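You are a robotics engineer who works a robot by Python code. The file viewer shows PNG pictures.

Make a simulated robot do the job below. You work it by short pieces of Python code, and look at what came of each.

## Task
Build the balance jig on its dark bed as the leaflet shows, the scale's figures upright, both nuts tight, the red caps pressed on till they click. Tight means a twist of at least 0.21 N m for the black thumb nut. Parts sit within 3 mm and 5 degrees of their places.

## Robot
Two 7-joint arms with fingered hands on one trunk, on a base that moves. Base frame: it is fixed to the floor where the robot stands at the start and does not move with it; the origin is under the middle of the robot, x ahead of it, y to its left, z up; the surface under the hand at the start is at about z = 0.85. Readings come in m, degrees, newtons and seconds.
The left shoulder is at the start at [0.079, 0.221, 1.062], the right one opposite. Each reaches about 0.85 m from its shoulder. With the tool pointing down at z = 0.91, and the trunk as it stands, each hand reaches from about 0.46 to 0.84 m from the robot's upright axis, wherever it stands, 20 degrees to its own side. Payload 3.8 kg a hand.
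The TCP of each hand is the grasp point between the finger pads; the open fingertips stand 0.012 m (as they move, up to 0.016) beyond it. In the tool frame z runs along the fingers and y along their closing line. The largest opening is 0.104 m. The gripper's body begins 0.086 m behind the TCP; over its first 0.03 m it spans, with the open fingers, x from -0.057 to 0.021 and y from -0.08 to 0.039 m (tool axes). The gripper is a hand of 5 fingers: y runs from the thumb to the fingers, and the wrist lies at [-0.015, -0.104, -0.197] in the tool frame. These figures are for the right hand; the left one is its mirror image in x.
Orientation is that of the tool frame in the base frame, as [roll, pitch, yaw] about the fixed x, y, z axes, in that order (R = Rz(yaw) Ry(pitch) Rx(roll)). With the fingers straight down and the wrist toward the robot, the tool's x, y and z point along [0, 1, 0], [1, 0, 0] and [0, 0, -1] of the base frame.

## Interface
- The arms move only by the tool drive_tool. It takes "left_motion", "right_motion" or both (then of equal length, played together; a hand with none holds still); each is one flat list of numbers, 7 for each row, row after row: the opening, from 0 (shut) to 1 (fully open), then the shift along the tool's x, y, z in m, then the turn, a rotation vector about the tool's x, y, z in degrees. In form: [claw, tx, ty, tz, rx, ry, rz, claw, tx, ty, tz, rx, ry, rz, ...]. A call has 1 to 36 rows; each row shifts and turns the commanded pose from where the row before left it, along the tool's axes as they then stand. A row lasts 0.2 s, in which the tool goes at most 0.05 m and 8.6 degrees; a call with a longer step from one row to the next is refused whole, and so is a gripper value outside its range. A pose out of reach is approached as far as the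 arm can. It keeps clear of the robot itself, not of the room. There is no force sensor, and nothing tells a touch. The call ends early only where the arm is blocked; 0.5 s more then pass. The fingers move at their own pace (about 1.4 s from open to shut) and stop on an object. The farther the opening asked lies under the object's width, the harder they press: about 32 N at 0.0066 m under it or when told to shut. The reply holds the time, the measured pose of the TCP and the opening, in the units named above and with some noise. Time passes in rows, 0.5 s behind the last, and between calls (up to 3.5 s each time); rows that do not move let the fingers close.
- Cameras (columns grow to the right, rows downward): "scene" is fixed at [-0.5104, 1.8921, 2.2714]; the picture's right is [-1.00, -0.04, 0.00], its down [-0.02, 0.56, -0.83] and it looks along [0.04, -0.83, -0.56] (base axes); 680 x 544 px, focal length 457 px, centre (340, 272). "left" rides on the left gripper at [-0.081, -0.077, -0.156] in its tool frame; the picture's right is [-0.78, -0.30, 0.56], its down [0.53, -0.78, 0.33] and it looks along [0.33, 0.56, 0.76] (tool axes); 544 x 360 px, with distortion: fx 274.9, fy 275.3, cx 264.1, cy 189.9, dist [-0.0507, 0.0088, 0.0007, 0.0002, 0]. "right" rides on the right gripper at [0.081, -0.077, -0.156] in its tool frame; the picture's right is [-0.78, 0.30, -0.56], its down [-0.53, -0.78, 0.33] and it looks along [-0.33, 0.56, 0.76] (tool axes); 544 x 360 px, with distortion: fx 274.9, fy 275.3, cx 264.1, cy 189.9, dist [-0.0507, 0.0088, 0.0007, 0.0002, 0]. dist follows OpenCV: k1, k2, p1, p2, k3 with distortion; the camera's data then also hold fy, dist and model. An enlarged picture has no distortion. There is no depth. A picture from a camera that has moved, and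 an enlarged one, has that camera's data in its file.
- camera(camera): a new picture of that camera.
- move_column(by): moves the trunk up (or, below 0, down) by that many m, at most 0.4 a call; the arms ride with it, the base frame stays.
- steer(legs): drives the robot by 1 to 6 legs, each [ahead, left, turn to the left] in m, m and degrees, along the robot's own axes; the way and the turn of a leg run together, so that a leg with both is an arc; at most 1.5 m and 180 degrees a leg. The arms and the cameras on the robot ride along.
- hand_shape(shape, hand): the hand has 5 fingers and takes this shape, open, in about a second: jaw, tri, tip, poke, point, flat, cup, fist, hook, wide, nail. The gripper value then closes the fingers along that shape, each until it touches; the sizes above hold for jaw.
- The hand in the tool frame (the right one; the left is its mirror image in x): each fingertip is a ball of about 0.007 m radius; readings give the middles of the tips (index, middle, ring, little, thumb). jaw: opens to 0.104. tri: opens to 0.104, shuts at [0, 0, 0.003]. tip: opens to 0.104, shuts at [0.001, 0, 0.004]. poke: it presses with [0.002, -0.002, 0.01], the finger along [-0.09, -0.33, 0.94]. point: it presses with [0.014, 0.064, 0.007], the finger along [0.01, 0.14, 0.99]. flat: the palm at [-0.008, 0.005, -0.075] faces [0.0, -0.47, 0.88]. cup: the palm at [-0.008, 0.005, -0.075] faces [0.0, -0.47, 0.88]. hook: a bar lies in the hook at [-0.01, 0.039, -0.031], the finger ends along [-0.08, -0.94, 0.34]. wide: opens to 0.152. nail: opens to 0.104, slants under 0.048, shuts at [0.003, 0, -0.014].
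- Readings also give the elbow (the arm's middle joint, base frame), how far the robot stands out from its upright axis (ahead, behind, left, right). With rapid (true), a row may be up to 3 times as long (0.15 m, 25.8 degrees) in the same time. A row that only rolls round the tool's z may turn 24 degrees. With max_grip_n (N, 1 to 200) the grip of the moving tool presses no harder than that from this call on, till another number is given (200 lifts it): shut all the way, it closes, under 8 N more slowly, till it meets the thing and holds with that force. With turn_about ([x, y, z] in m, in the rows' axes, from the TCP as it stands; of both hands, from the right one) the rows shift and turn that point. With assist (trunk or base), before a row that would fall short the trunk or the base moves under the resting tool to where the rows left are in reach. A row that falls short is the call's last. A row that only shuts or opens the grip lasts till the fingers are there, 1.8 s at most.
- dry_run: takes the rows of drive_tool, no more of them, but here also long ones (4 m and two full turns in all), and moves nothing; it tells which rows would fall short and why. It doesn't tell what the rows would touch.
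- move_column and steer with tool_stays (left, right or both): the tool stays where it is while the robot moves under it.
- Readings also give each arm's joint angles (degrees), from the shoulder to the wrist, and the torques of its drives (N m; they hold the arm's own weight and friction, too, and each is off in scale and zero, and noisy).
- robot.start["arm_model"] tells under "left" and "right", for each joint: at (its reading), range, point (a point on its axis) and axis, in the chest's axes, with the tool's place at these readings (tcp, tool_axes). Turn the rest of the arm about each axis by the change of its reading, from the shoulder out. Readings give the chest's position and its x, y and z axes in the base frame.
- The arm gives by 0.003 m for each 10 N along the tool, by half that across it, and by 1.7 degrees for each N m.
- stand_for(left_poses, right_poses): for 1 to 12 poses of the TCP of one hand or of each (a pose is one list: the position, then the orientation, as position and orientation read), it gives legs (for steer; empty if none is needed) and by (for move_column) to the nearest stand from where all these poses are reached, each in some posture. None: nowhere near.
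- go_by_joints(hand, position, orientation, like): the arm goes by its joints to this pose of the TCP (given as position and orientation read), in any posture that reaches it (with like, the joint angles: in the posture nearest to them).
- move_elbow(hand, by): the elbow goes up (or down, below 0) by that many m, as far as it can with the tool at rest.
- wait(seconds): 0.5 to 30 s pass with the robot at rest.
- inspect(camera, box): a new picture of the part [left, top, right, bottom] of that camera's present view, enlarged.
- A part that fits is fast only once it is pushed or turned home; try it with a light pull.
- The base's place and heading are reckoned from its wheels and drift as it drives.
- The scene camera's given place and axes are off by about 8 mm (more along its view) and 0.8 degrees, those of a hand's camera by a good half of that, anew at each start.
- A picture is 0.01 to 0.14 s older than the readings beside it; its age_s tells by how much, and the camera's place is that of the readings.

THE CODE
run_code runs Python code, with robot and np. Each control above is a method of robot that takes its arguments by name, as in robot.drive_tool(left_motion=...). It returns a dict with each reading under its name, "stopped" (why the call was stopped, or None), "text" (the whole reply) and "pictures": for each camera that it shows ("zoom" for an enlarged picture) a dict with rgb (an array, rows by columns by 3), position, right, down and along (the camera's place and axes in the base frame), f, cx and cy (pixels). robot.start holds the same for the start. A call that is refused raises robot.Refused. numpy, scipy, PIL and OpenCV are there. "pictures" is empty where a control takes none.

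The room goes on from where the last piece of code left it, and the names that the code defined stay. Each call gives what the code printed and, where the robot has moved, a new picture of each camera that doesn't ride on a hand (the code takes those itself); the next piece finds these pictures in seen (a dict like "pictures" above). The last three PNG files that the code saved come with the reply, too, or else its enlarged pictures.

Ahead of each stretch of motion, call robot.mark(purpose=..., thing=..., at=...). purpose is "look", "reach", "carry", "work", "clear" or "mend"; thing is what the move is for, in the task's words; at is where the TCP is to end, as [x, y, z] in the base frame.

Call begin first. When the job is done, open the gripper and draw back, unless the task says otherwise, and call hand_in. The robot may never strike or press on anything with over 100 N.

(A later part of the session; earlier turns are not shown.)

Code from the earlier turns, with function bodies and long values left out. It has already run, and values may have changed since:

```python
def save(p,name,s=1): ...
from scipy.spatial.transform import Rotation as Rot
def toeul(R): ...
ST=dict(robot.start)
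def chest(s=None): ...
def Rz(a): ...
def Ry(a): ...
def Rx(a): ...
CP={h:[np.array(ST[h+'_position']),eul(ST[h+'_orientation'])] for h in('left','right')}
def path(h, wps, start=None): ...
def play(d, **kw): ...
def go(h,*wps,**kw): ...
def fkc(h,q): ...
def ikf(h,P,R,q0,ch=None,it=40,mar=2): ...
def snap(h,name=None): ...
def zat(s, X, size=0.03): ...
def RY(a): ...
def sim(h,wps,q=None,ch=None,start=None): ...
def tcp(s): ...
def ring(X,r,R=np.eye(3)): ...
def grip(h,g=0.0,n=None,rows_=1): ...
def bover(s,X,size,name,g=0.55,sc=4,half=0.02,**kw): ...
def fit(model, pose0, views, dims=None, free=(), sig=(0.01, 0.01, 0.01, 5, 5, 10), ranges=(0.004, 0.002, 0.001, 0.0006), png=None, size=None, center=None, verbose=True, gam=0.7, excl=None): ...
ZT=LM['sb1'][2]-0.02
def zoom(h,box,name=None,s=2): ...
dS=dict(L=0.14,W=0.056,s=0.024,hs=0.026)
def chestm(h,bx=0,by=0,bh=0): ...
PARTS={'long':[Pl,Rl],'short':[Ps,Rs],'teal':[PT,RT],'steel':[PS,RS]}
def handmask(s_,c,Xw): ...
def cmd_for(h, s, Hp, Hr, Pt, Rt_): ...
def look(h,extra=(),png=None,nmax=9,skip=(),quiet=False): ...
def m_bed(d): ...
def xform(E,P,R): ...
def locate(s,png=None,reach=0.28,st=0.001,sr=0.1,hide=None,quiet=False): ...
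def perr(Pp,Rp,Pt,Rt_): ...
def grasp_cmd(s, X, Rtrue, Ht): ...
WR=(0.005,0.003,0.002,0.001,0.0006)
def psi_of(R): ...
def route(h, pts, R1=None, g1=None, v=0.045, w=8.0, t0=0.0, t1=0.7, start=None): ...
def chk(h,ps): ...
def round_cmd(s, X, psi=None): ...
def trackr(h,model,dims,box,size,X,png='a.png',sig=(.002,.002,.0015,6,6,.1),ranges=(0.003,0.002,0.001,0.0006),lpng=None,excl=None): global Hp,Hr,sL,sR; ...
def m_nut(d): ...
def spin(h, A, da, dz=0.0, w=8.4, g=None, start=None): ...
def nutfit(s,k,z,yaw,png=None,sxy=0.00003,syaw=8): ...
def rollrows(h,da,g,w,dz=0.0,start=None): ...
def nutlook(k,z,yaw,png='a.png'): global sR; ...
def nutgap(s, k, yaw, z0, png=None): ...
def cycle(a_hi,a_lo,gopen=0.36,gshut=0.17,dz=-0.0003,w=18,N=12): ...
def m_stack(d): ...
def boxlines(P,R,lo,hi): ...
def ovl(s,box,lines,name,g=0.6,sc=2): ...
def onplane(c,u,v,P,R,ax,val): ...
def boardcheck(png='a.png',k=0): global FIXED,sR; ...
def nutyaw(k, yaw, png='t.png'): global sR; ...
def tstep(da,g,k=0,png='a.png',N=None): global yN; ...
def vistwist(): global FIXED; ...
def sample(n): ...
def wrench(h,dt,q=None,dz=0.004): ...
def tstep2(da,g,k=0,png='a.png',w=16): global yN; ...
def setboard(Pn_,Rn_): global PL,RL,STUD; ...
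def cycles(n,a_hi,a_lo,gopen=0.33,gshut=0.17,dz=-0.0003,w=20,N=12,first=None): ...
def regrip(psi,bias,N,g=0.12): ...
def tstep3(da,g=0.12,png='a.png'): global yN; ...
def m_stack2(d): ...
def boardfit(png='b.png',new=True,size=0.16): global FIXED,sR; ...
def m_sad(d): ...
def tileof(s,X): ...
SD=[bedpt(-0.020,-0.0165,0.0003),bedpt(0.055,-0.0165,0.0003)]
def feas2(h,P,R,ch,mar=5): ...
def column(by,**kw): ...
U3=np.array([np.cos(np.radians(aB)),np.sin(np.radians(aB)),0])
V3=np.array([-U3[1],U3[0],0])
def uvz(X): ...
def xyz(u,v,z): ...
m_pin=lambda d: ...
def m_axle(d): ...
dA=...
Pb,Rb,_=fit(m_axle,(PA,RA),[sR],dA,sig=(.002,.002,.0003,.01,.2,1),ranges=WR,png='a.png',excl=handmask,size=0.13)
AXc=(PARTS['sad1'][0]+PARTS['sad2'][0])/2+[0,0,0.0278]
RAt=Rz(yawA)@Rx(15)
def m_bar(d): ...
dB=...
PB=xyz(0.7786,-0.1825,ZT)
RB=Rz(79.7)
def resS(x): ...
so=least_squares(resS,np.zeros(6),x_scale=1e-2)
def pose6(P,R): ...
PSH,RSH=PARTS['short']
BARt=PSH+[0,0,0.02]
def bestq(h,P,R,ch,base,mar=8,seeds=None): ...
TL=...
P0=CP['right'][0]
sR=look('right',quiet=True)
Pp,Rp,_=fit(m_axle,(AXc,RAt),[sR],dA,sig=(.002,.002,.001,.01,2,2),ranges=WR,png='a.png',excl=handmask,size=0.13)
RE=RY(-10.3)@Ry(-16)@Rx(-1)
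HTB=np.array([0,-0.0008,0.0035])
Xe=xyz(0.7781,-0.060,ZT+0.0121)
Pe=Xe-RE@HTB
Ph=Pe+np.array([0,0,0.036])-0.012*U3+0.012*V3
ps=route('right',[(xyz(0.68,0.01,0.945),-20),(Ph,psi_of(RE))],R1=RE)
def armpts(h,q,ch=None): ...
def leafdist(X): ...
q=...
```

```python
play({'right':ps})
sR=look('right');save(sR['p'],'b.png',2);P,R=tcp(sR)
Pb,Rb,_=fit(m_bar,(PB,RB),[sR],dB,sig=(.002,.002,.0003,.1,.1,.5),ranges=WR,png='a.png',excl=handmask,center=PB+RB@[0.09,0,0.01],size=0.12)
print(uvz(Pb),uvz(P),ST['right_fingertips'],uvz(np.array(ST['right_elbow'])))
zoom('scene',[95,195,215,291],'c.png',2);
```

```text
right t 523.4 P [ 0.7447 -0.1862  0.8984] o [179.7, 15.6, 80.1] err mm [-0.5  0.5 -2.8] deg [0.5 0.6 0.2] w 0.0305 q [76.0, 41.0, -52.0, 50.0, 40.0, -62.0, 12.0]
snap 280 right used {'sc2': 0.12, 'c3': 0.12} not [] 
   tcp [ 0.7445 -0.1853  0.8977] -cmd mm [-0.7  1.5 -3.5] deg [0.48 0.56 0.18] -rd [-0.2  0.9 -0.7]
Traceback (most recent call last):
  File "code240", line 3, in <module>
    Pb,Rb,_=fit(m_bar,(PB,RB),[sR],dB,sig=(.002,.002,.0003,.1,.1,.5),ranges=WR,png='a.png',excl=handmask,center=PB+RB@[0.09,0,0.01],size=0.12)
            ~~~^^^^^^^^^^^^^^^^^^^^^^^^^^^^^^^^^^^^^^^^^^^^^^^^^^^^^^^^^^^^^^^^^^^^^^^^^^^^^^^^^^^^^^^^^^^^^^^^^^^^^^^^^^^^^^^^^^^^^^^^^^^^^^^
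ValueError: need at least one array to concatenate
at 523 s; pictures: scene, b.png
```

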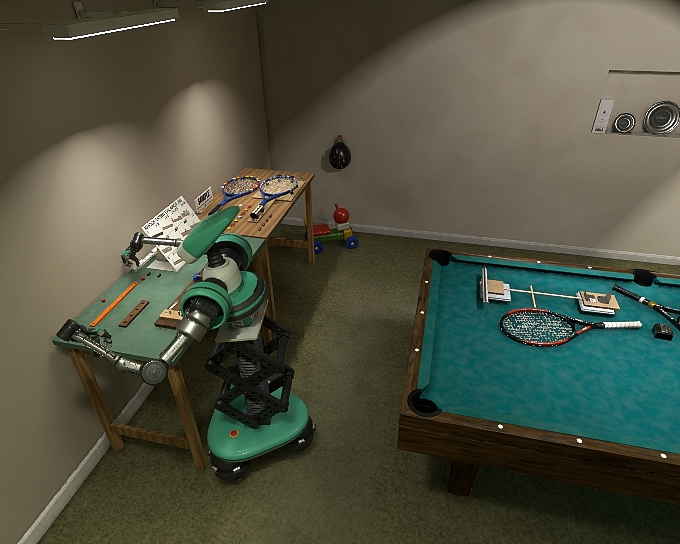

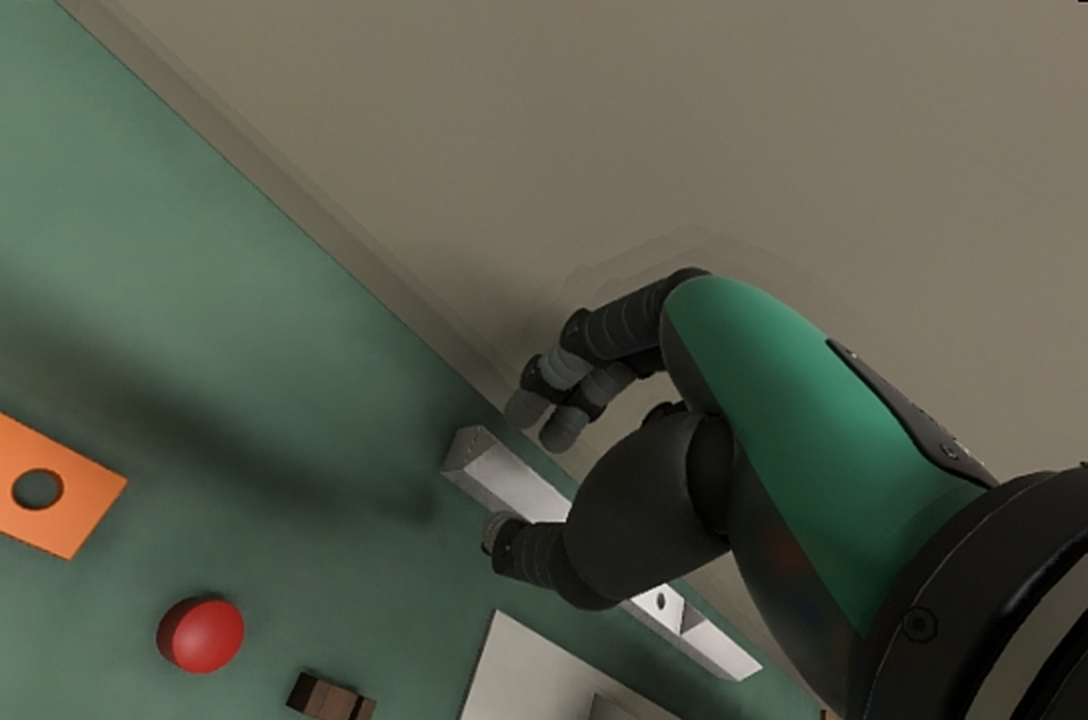

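```python
def barviews(s,P_,R_,xs=(0.115,-0.03,-0.11),sz=0.06):
    out=[]
    for x in xs:
        t=zat(s,P_+R_@[x,0,0.012],sz)
        if t is not None and all(t is not o[1] for o in out): out.append((s,t))
    return out
Pb,Rb,_=fit(m_bar,(PB,RB),barviews(sR,PB,RB),dB,sig=(.002,.002,.0003,.1,.1,.5),ranges=WR,png='a.png',excl=handmask)
print(uvz(Pb),uvz(P),ST['right_fingertips'],uvz(np.array(ST['right_elbow'])))
zoom('scene',[95,195,215,291],'c.png',2);
```

```text
fit P [ 0.7342 -0.3226  0.8493] rpy [ 0.    0.12 80.15] moved mm [ 2.2 -0.5 -0.4] deg [-0.1  0.   0.4] sd [0.03 0.15 0.1 ] [0.03 0.05 0.02] {}
[ 0.7809 -0.1826  0.8493] [ 0.7659 -0.0457  0.8977] [[0.0091, 0.0223, 0.0034], [-0.009, 0.0219, 0.0038], [-0.0253, -0.0071, -0.0559], [-0.0359, -0.0081, -0.0627], [-0.0005, -0.0232, 0.0034]] [ 0.3315 -0.0537  1.0735]
at 523 s; pictures: c.png
```

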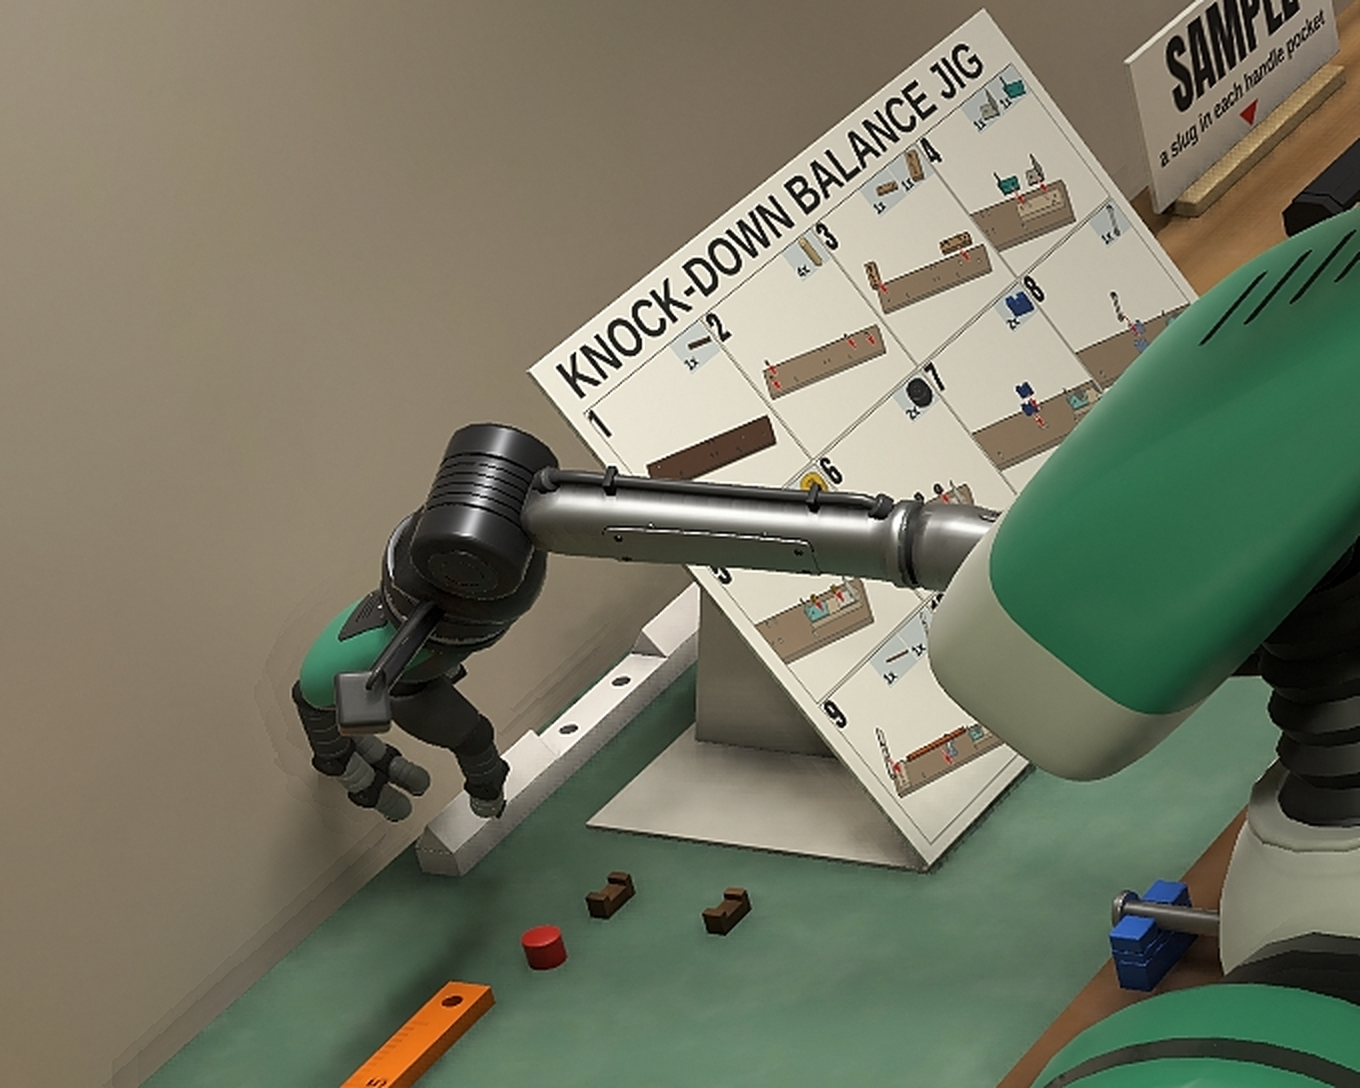

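```python
Xe=xyz(0.7785,-0.060,ZT+0.0123)
Pc,Rc=grasp_cmd(sR,Xe,RE,HTB)
t0=np.array(ST['right_joint torques'])
P0=CP['right'][0];Pm=Pc+[0,0,0.02]-0.001*U3+0.003*V3
play({'right':route('right',[(Pm,psi_of(Rc)),(Pc,psi_of(Rc))],R1=Rc,v=0.015)})
sR=look('right');save(sR['p'],'b.png',2);P,R=tcp(sR)
tips=np.array(ST['right_fingertips'])[[0,1,4]]@R.T+P;print([(uvz(x)-[0,0,ZT]).round(4).tolist() for x in tips])
Pb,Rb,_=fit(m_bar,(PB,RB),barviews(sR,PB,RB),dB,sig=(.002,.002,.0003,.1,.1,.5),ranges=WR,excl=handmask);print(uvz(Pb+Rb@[0.122,0,0]))
bover(sR,Xe,0.06,'a.png',sc=3,half=0.045)
zoom('scene',[110,240,170,288],'c.png',1.5);
```

```text
right t 524.4 P [ 0.7536 -0.2028  0.8679] o [178.2, 16.2, 79.3] err mm [-2.3 -0.5 -1. ] deg [ 0.1 -0.2 -0. ] w 0.0301 q [75.0, 38.0, -52.0, 41.0, 39.0, -54.0, 9.0]
snap 281 right used {'c3': 0.02} not [] 
   tcp [ 0.7533 -0.2022  0.8671] -cmd mm [-2.6  0.1 -1.8] deg [ 0.23 -0.19  0.06] -rd [-0.3  0.6 -0.8]
[[0.8, -0.0527, 0.0123], [0.7965, -0.0699, 0.0175], [0.7545, -0.0623, 0.0136]]
fit P [ 0.7321 -0.323   0.849 ] rpy [-0.08  0.01 79.69] moved mm [ 0.1 -0.9 -0.7] deg [-0.  -0.1 -0. ] sd [0.03 0.17 0.09] [0.04 0.05 0.03] {}
[ 0.7783 -0.0614  0.849 ]
at 524 s; pictures: scene, b.png, a.png, c.png
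```

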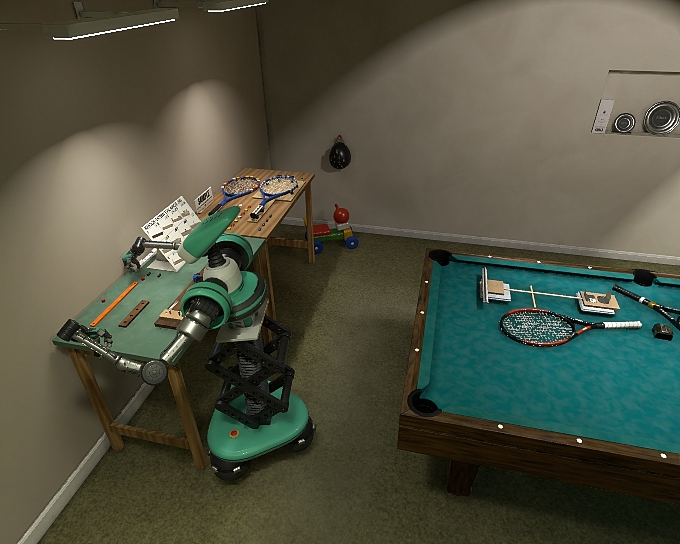

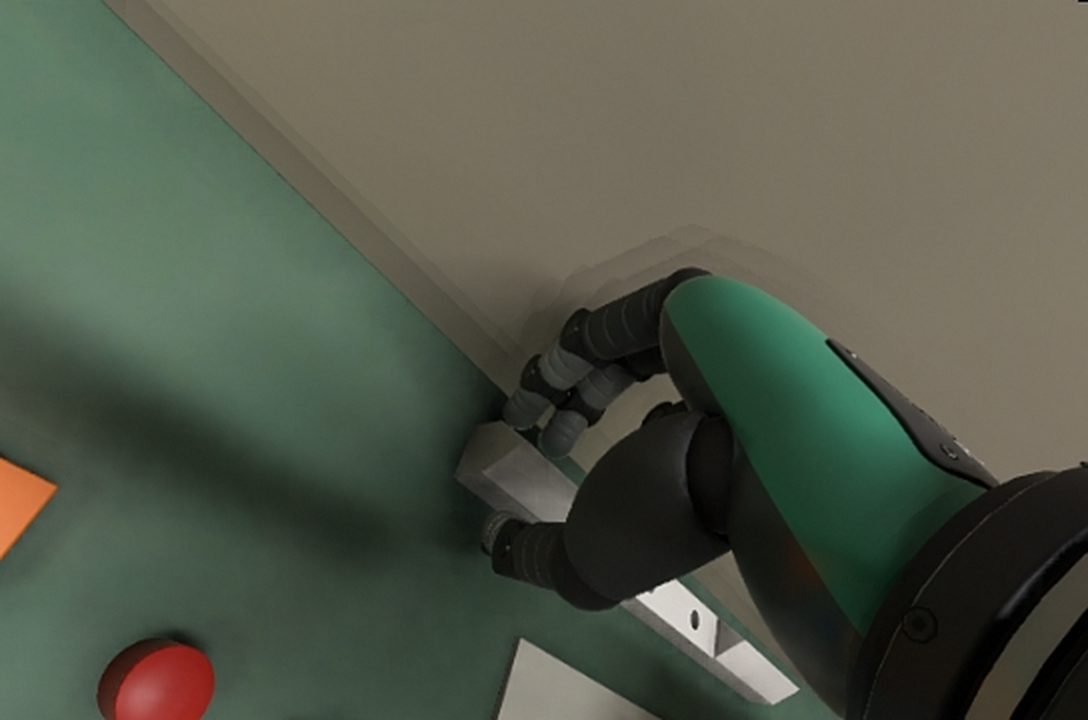

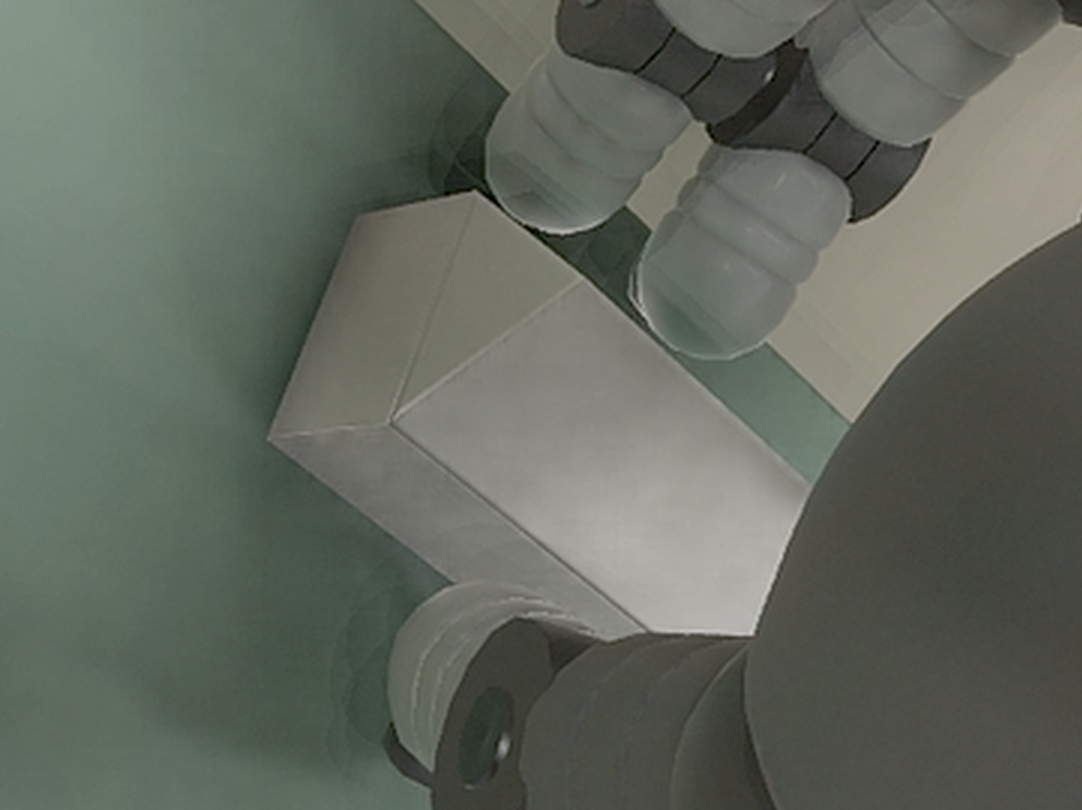

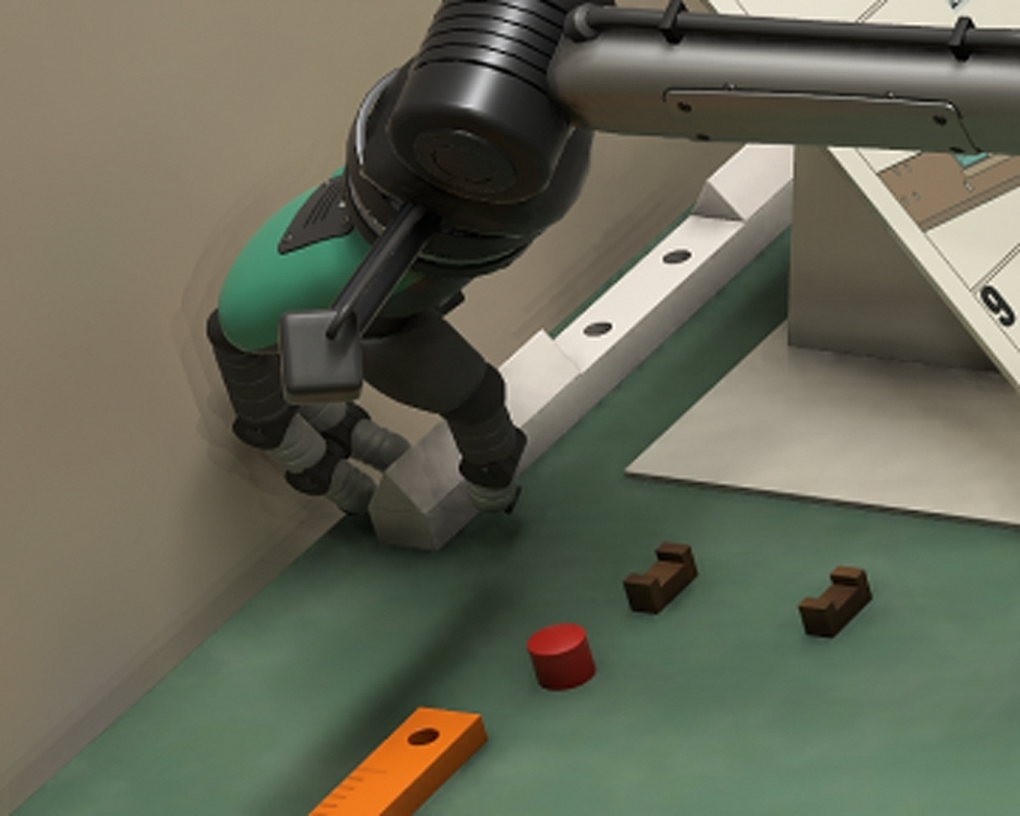

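```python
go('right',dict(d=[0.0003,0,-0.002],g=0.25,n=1),dict(g=0.12,jump=True,n=2),max_grip_n=14)
sR=look('right',quiet=True);P,R=tcp(sR)
tips=np.array(ST['right_fingertips'])[[0,1,4]]@R.T+P;print([(uvz(x)-[0,0,ZT]).round(4).tolist() for x in tips])
bover(sR,Xe,0.06,'a.png',sc=3,half=0.045)
P0=CP['right'][0];ps=path('right',[dict(d=0.19*V3-0.010*U3+[0,0,0.001],n=9)])
if 0.017<ST['right_width']<0.024 and chk('right',ps):
    robot.mark(purpose='work',thing='white cross bar',at=list(ps[-1][0]))
    play({'right':ps})
    sR=look('right');save(sR['p'],'b.png',2);P,R=tcp(sR)
    tips=np.array(ST['right_fingertips'])[[0,1,4]]@R.T+P;print([(uvz(x)-[0,0,ZT]).round(4).tolist() for x in tips])
    zoom('scene',[90,230,180,302],'c.png',1.5)
```

```text
right t 525.7 P [ 0.7552 -0.2033  0.8647] o [178.5, 16.2, 79.6] err mm [-1.  -1.  -2.2] deg [0.2 0.1 0.2] w 0.0226 q [76.0, 37.0, -52.0, 39.0, 40.0, -54.0, 8.0]
[[0.7958, -0.0536, 0.0113], [0.7956, -0.0702, 0.0154], [0.7631, -0.0618, 0.0128]]
9 rows: every row is in reach
right 
right t 527.9 P [ 0.7817 -0.0129  0.8675] o [178.7, 16.1, 79.5] err mm [ 0.5  0.8 -0.4] deg [0.3 0.3 0.1] w 0.0228 q [78.0, 22.0, -59.0, 45.0, 28.0, -65.0, 29.0]
snap 283 right used {'c2': 0.01} not [] 
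   tcp [ 0.7812 -0.0117  0.8668] -cmd mm [ 0.   2.  -1.1] deg [0.37 0.35 0.07] -rd [-0.5  1.2 -0.7]
[[0.7865, 0.1408, 0.0115], [0.7862, 0.1223, 0.0174], [0.754, 0.1322, 0.0148]]
at 528 s; pictures: scene, a.png, b.png, c.png
```

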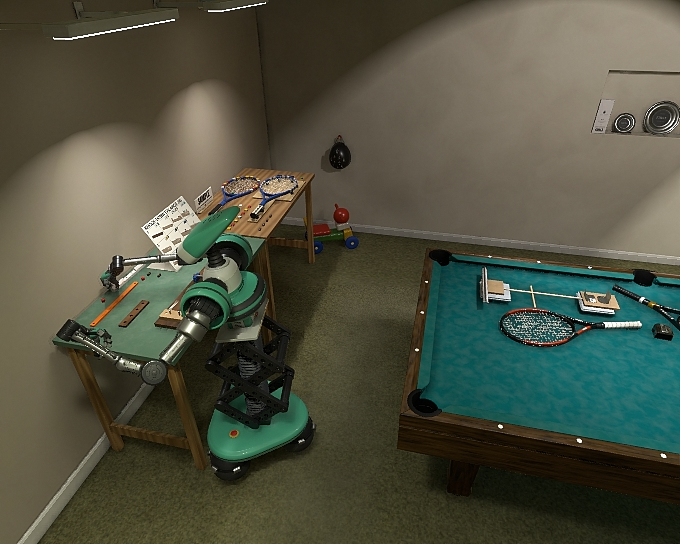

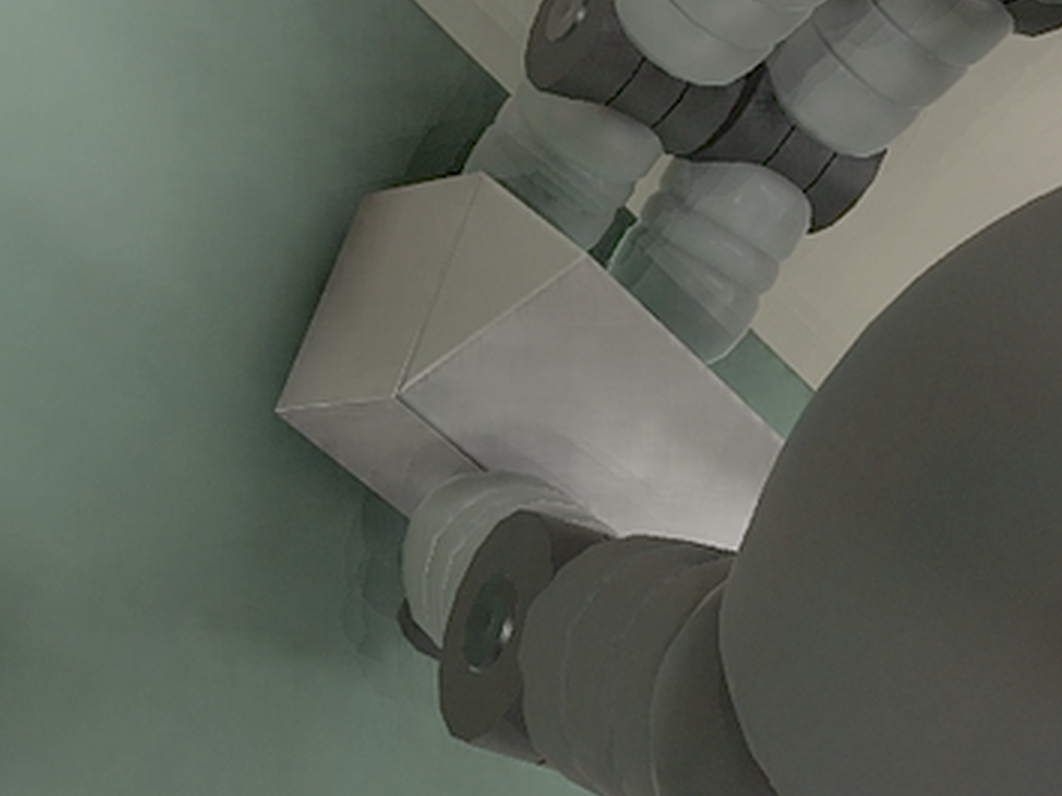

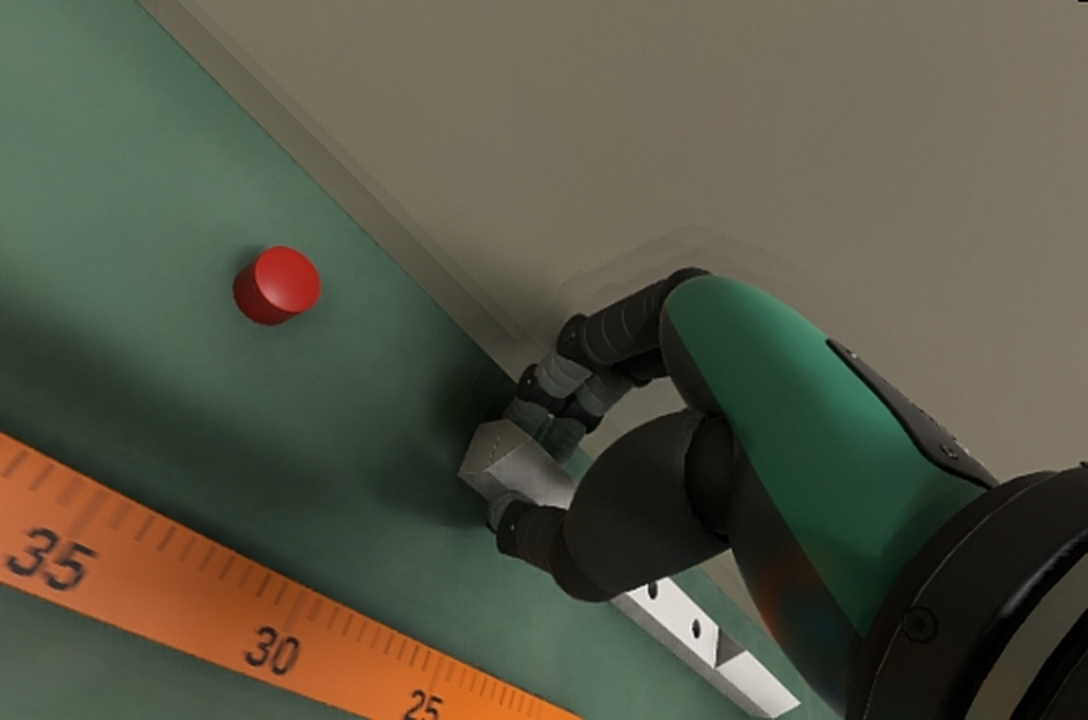

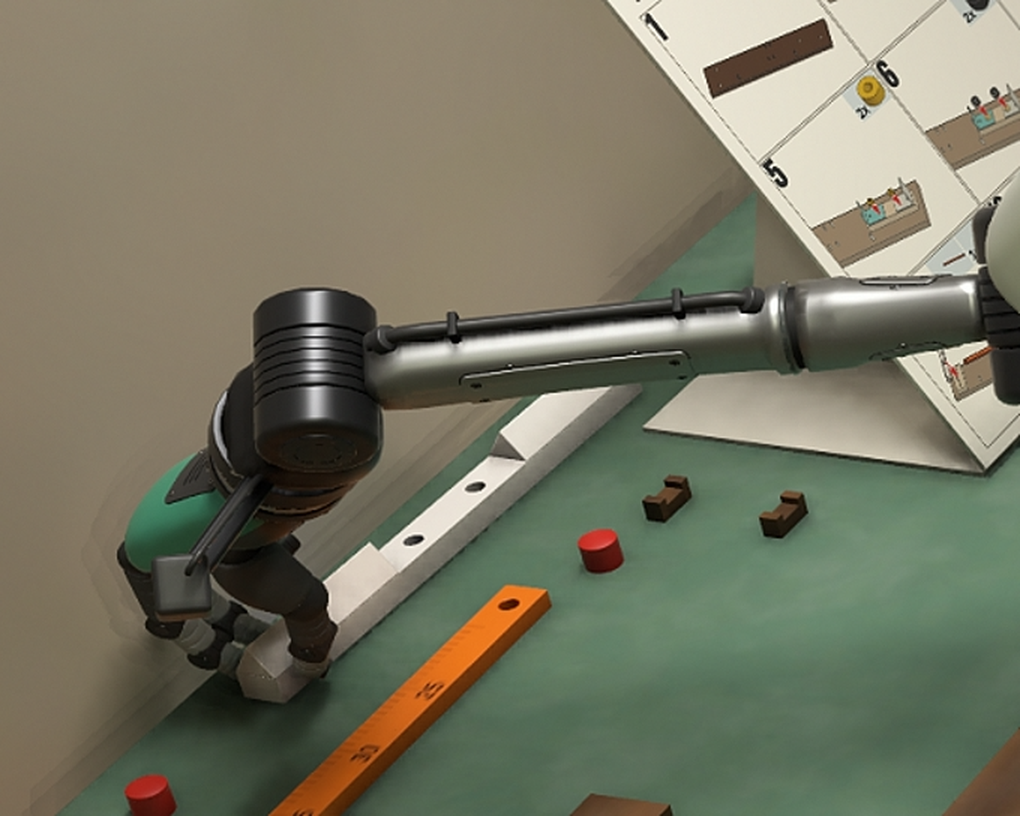

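```python
Pb0=PB+0.1935*V3-0.009*U3
Pb,Rb,_=fit(m_bar,(Pb0,RB),barviews(sR,Pb0,RB),dB,sig=(.004,.004,.001,.5,.5,1.5),ranges=WR,excl=handmask);print(uvz(Pb),uvz(Pb+Rb@[0.122,0,0]))
Pb[2]=ZT;Rb=Rz(toeul(Rb)[2]);psib=toeul(Rb)[2]-90
Rg=RY(psib)@Rx(-1);Xm=Pb+[0,0,0.0108]
Pc,Rc=grasp_cmd(sR,Xm+[0,0,0.018],Rg,HTB)
robot.mark(purpose='reach',thing='white cross bar',at=list(Pc-[0,0,0.018]))
P0=CP['right'][0]
ps=path('right',[dict(d=[0,0,-0.001],g=0.32,jump=True,n=1),dict(d=[0,0,0.012],n=1)])
ps+=route('right',[(P0-0.03*V3+[0,0,0.024],psi_of(Rc)),(Pc+0.03*V3+[0,0,0.008],psi_of(Rc)),(Pc,psi_of(Rc))],R1=Rc,start=ps[-1],v=0.035)
if chk('right',ps+path('right',[dict(d=[0,0,-0.018],n=2)],start=ps[-1])):
    play({'right':ps})
    sR=look('right');save(sR['p'],'b.png',2);P,R=tcp(sR)
    Pb,Rb,_=fit(m_bar,(Pb,Rb),barviews(sR,Pb,Rb,xs=(0.02,0.07,0.12,-0.12),sz=0.05),dB,sig=(.004,.004,.0003,.1,.1,1.5),ranges=WR,excl=handmask);print(uvz(Pb),R.T@(Pb-P)*1000,toeul(R.T@Rb))
    ovl(sR,[130,140,400,320],[np.array([e[1],e[2]]) for e in xform(m_bar(dB),Pb,Rb) if e[0]=='l']+[ring(Pb+Rb@[sg*0.024,0,dB['h']],0.0046) for sg in(1,-1)],'a.png')
```

```text
fit P [ 0.7565 -0.1337  0.849 ] rpy [ 0.68  0.08 77.77] moved mm [-2.1 -3.5 -0.7] deg [ 0.1  0.7 -1.9] sd [0.04 0.2  0.11] [0.05 0.09 0.03] {}
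[0.7682 0.0072 0.849 ] [0.7717 0.1291 0.8488]
8 rows: every row is in reach
right 
right t 529.7 P [ 0.7594 -0.1361  0.8819] o [178.8, 0.3, 77.7] err mm [ 2.2 -0.3 -1.2] deg [0.  0.2 0.1] w 0.0318 q [73.0, 38.0, -47.0, 48.0, 48.0, -58.0, 16.0]
snap 284 right used {'sc2': 0.01} not [] 
   tcp [ 0.7584 -0.1354  0.8817] -cmd mm [ 1.2  0.4 -1.4] deg [0.06 0.14 0.08] -rd [-1.   0.7 -0.2]
fit P [ 0.7567 -0.1328  0.8496] rpy [ 0.05 -0.   78.14] moved mm [ 0.3  0.9 -0.1] deg [0.  0.  0.4] sd [0.04 0.03 0.09] [0.04 0.04 0.02] {}
[0.7682 0.0081 0.8496] [ 2.3372 -2.8712 31.9935] [-178.7253    0.2783   -0.4653]
at 530 s; pictures: scene, b.png, a.png
```

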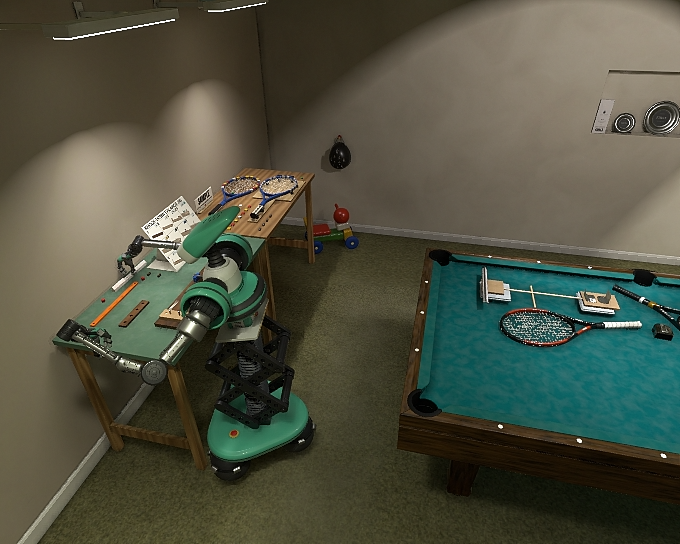

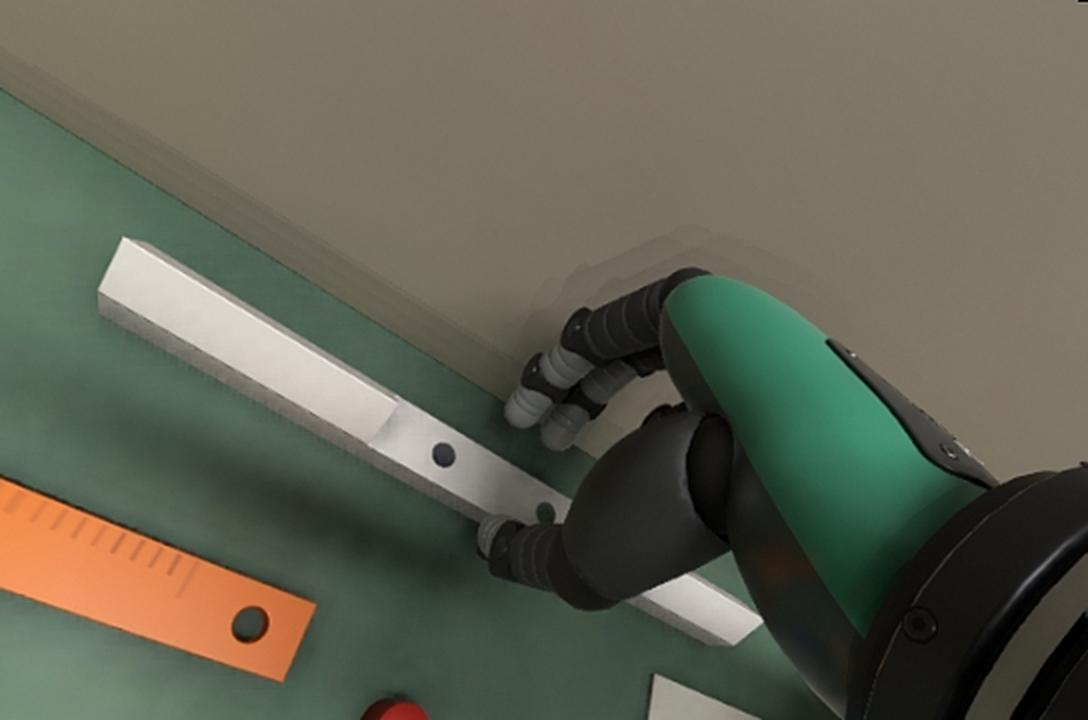

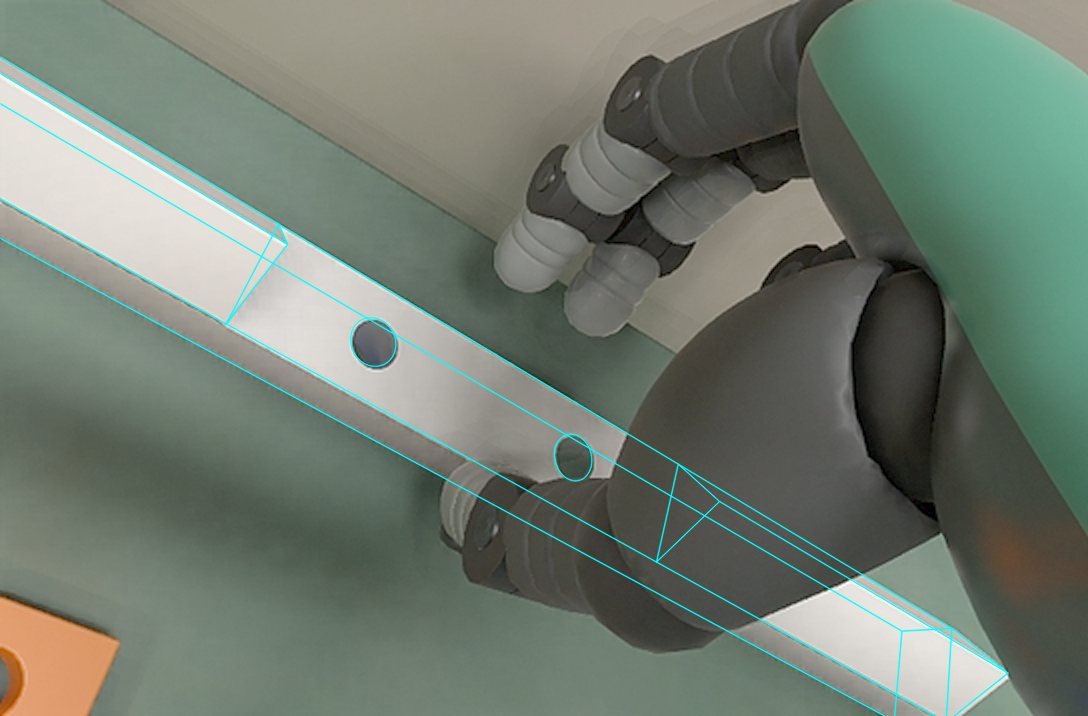

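```python
Pb[2]=ZT;Rb=Rz(toeul(Rb)[2]);Rg=RY(toeul(Rb)[2]-90)@Rx(-1)
Pc,Rc=grasp_cmd(sR,Pb+[0,0,0.0105],Rg,HTB)
go('right',dict(P=Pc,R=Rc,g=0.29,n=3))
sR=look('right',quiet=True);P,R=tcp(sR)
tips=np.array(ST['right_fingertips'])[[0,1,4]]@R.T+P;tb=(tips-Pb)@Rb;print((tb*1000).round(1))
if abs((tb[0,1]+tb[1,1])/4+tb[2,1]/2)<0.002 and tb[:,2].max()<0.0125:
    grip('right',0.1,20,rows_=2);print(ST['right_fingertips'])
    sR=look('right');P,R=tcp(sR)
    Pp,Rp,_=fit(m_bar,(Pb,Rb),barviews(sR,Pb,Rb,xs=(0.02,0.07,0.12,-0.12),sz=0.05),dB,sig=(.002,.002,.001,2,1,2),ranges=WR,excl=handmask)
    Hp,Hr=R.T@(Pp-P),R.T@Rp;print(Hp*1000,toeul(Hr))
    ovl(sR,[130,140,400,320],[np.array([e[1],e[2]]) for e in xform(m_bar(dB),Pp,Rp) if e[0]=='l']+[ring(Pp+Rp@[sg*0.024,0,dB['h']],0.0046) for sg in(1,-1)],'a.png')
```

```text
right t 530.8 P [ 0.7571 -0.133   0.8642] o [178.9, -0.1, 78.1] err mm [ 0.9  0.4 -0.9] deg [0.1 0.  0. ] w 0.0303 q [71.0, 38.0, -47.0, 48.0, 48.0, -56.0, 15.0]
[[  9.3 -21.9   9.9]
 [ -8.6 -21.8  10.2]
 [  0.6  23.6  10.6]]
right t 533.1 P [ 0.7563 -0.1335  0.8638] o [178.9, -0.1, 78.1] err mm [ 0.1 -0.1 -1.3] deg [0.1 0.  0. ] w 0.0176 q [71.0, 38.0, -47.0, 48.0, 48.0, -57.0, 15.0]
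[[0.0087, 0.0154, 0.0024], [-0.0071, 0.0163, 0.004], [-0.0248, -0.0054, -0.0646], [-0.0368, -0.0062, -0.0704], [0.0012, -0.0155, 0.0022]]
snap 286 right used {'sc2': 0.02} not [] 
   tcp [ 0.7563 -0.1325  0.8633] -cmd mm [ 0.1  0.9 -1.8] deg [0.19 0.04 0.08] -rd [-0.   1.  -0.5]
fit P [ 0.7566 -0.1324  0.8496] rpy [ 1.7  -1.08 78.86] moved mm [-0.1  0.3 -0.1] deg [1.4 1.5 0.7] sd [0.09 0.04 0.17] [0.1  0.07 0.05] {}
[ 0.0649  0.0671 13.7282] [-177.2232    0.9462   -0.6973]
at 533 s; pictures: scene, a.png
```

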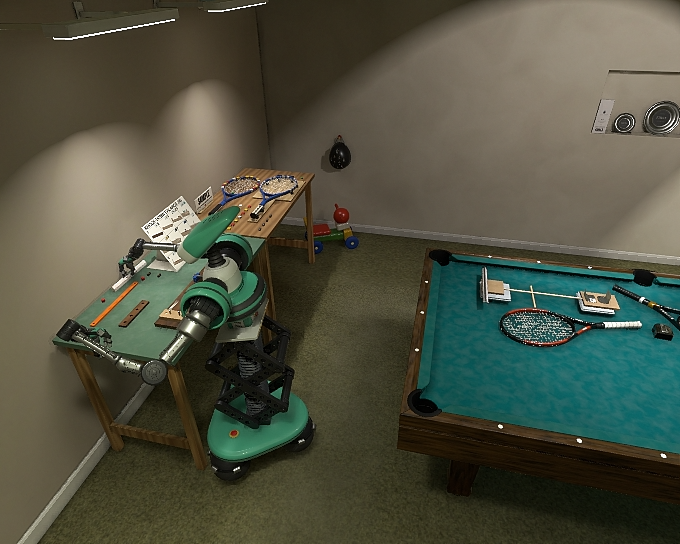

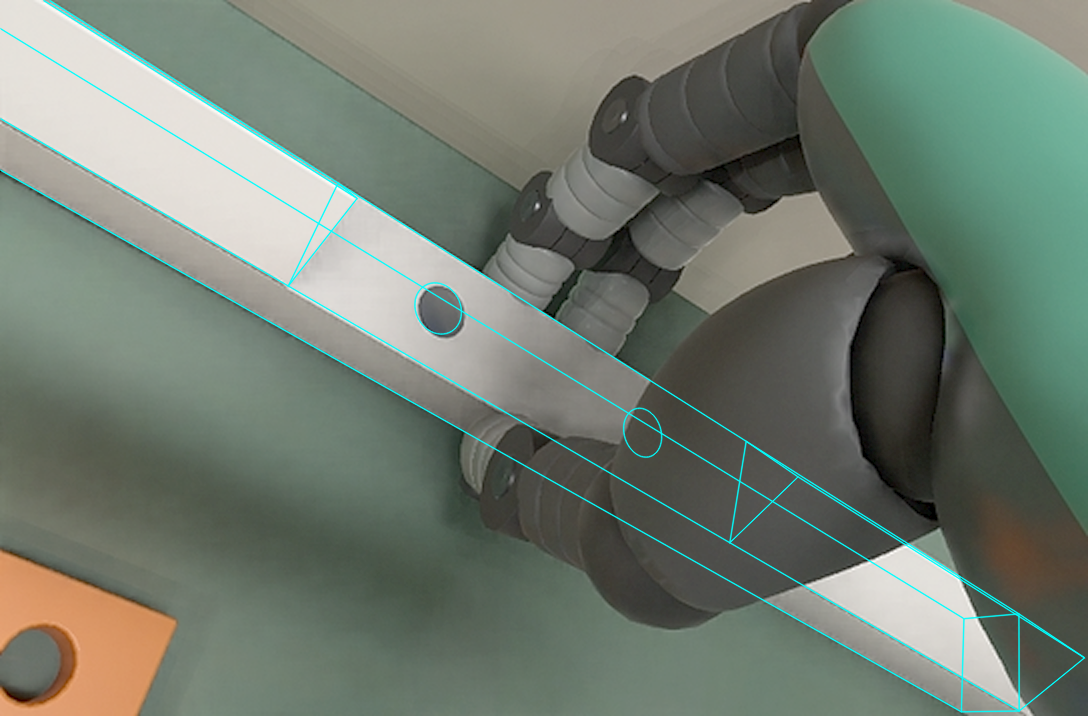

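```python
print(dS,toeul(RSH),PSH)
yawS=toeul(RSH)[2]
RBt=Rz(yawS+180);Hr=Rot.from_matrix(np.array([R.T@Rb,Hr])).mean().as_matrix();Hp=np.array([0.0001,0.0,0.0137])
Pc,Rc=cmd_for('right',sR,Hp,Hr,BARt+[0,0,0.036],RBt);print(Pc,toeul(Rc),psi_of(Rc))
P0=CP['right'][0]
ps=path('right',[dict(d=[0,0.002,0.016],n=2,ease=False)])
ps+=route('right',[(xyz(0.752,0.07,0.925),-11),(xyz(0.63,0.16,0.962),14),(xyz(0.47,0.25,0.962),54),(Pc,psi_of(Rc))],R1=Rc,start=ps[-1],v=0.04,w=7)
chk('right',ps+path('right',[dict(d=[0,0,-0.038],n=2)],start=ps[-1]))
q=np.array(ST['right_joint angles'])
for p,r,g in ps[::2]+ps[-1:]:
    q,e=ikf('right',p,r,q);print(q.round(),round(e,4),'ends',uvz(p+r@(Hp+Hr@[0.14,0,0])).round(3),uvz(p+r@(Hp+Hr@[-0.14,0,0])).round(3))
```

```text
{'L': 0.14, 'W': 0.056, 's': 0.024, 'hs': 0.026} [ -0.1688  -0.037  -10.1522] [0.3644 0.2293 0.8717]
[0.3643 0.228  0.9432] [177.9932   0.5618 169.3935] 79.4131953759542
21 rows: every row is in reach
right 
[ 72.  39. -47.  49.  48. -58.  16.] 0.0 ends [0.77  0.148 0.86 ] [ 0.765 -0.131  0.859]
[ 73.  39. -47.  55.  46. -63.  20.] 0.0001 ends [0.764 0.176 0.889] [ 0.76  -0.104  0.888]
[ 73.  40. -48.  67.  45. -70.  27.] 0.0 ends [0.733 0.232 0.923] [ 0.744 -0.048  0.922]
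[ 68.  46. -46.  85.  51. -73.  24.] 0.0 ends [0.646 0.268 0.943] [ 0.714 -0.003  0.942]
[ 64.  51. -45.  99.  59. -73.  19.] 0.0001 ends [0.554 0.292 0.949] [0.684 0.044 0.948]
[ 61.  53. -44. 108.  65. -72.  12.] 0.0001 ends [0.473 0.307 0.948] [0.658 0.097 0.948]
[ 60.  55. -44. 115.  72. -72.   4.] 0.0001 ends [0.399 0.311 0.948] [0.628 0.151 0.948]
[ 58.  55. -44. 123.  78. -72.  -2.] 0.0001 ends [0.323 0.308 0.948] [0.583 0.205 0.948]
[ 55.  56. -45. 132.  81. -71.  -5.] 0.0001 ends [0.245 0.301 0.94 ] [0.521 0.254 0.94 ]
[ 53.  56. -47. 140.  81. -71.  -7.] 0.0001 ends [0.176 0.291 0.929] [0.456 0.292 0.93 ]
[ 53.  56. -47. 140.  81. -71.  -7.] 0.0001 ends [0.176 0.291 0.929] [0.456 0.292 0.93 ]
at 533 s; pictures: scene
```

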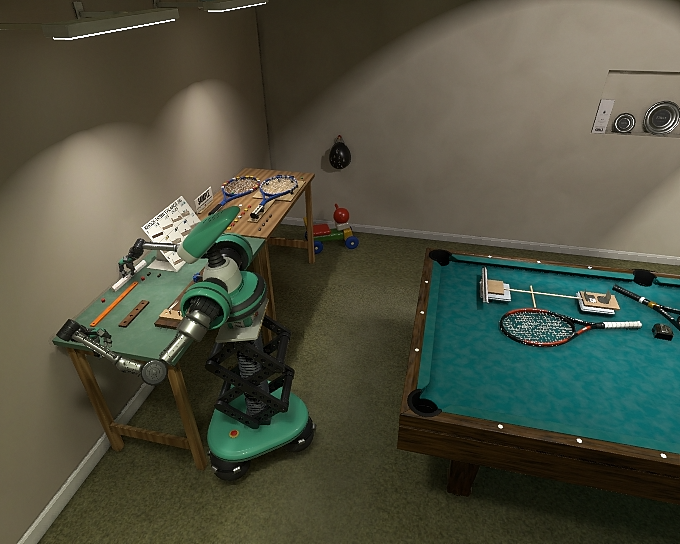

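```python
robot.mark(purpose='carry',thing='white cross bar',at=list(Pc-[0,0,0.036]))
def fitbar(s,sig=(.002,.002,.002,3,3,3),png='a.png',ranges=WR):
    global Hp,Hr
    P,R=tcp(s);P_,R_=P+R@Hp,R@Hr
    Pp,Rp,_=fit(m_bar,(P_,R_),barviews(s,P_,R_,xs=(0.02,0.07,0.12,-0.12),sz=0.05),dB,sig=sig,ranges=ranges,excl=handmask,verbose=False)
    Hp,Hr=R.T@(Pp-P),R.T@Rp;print('in hand',(Hp*1000).round(1),toeul(Hr).round(2),'world',toeul(Rp).round(2),ST['right_fingertips'][:2],ST['right_fingertips'][4])
    ovl(s,[40,70,400,330],[np.array([e[1],e[2]]) for e in xform(m_bar(dB),Pp,Rp) if e[0]=='l']+[ring(Pp+Rp@[sg*0.024,0,dB['h']],0.0046) for sg in(1,-1)],png);return Pp,Rp
play({'right':ps[:12]})
sR=look('right');Pp,Rp=fitbar(sR)
```

```text
right t 536.1 P [0.5717 0.1146 0.9625] o [178.1, 0.1, 127.5] err mm [1.3 0.7 0.5] deg [ 0.3 -0.   0.2] w 0.0091 q [62.0, 55.0, -45.0, 112.0, 70.0, -71.0, 9.0]
snap 287 right used {'sc2': 0.02, 'sc1': 0.05, 'c4': 0.04, 'c1': 0.05} not [] 
   tcp [0.571  0.1156 0.9625] -cmd mm [0.6 1.7 0.5] deg [ 0.34 -0.01  0.27] -rd [-0.7  1.   0. ]
in hand [ 0.5  1.6 12.9] [-176.25    1.     -0.85] world [  1.89  -0.89 128.44] [[0.0088, 0.0117, 0.004], [-0.0084, 0.0134, 0.0047]] [0.0005, -0.0132, 0.0028]
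at 536 s; pictures: scene, a.png
```

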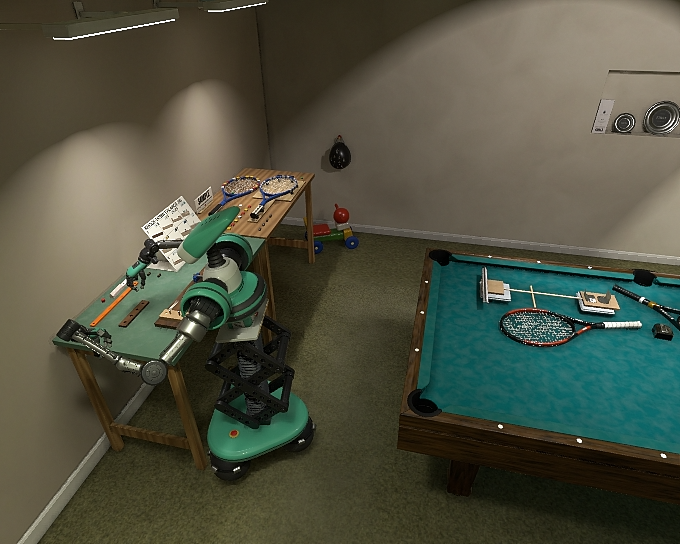

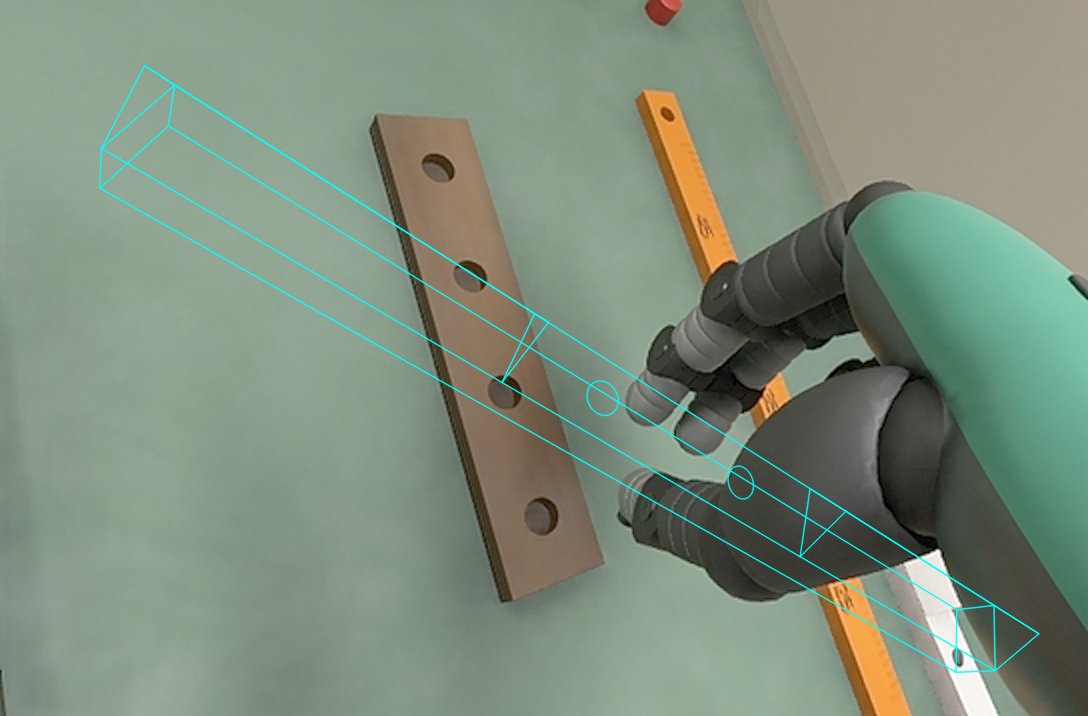

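```python
save(sR['p'],'a.png',2)
sS=snap('scene');sS['d']=so.x.copy()
zoom('scene',[70,235,190,331],'b.png',2);
```

```text
at 536 s; pictures: a.png, b.png
```

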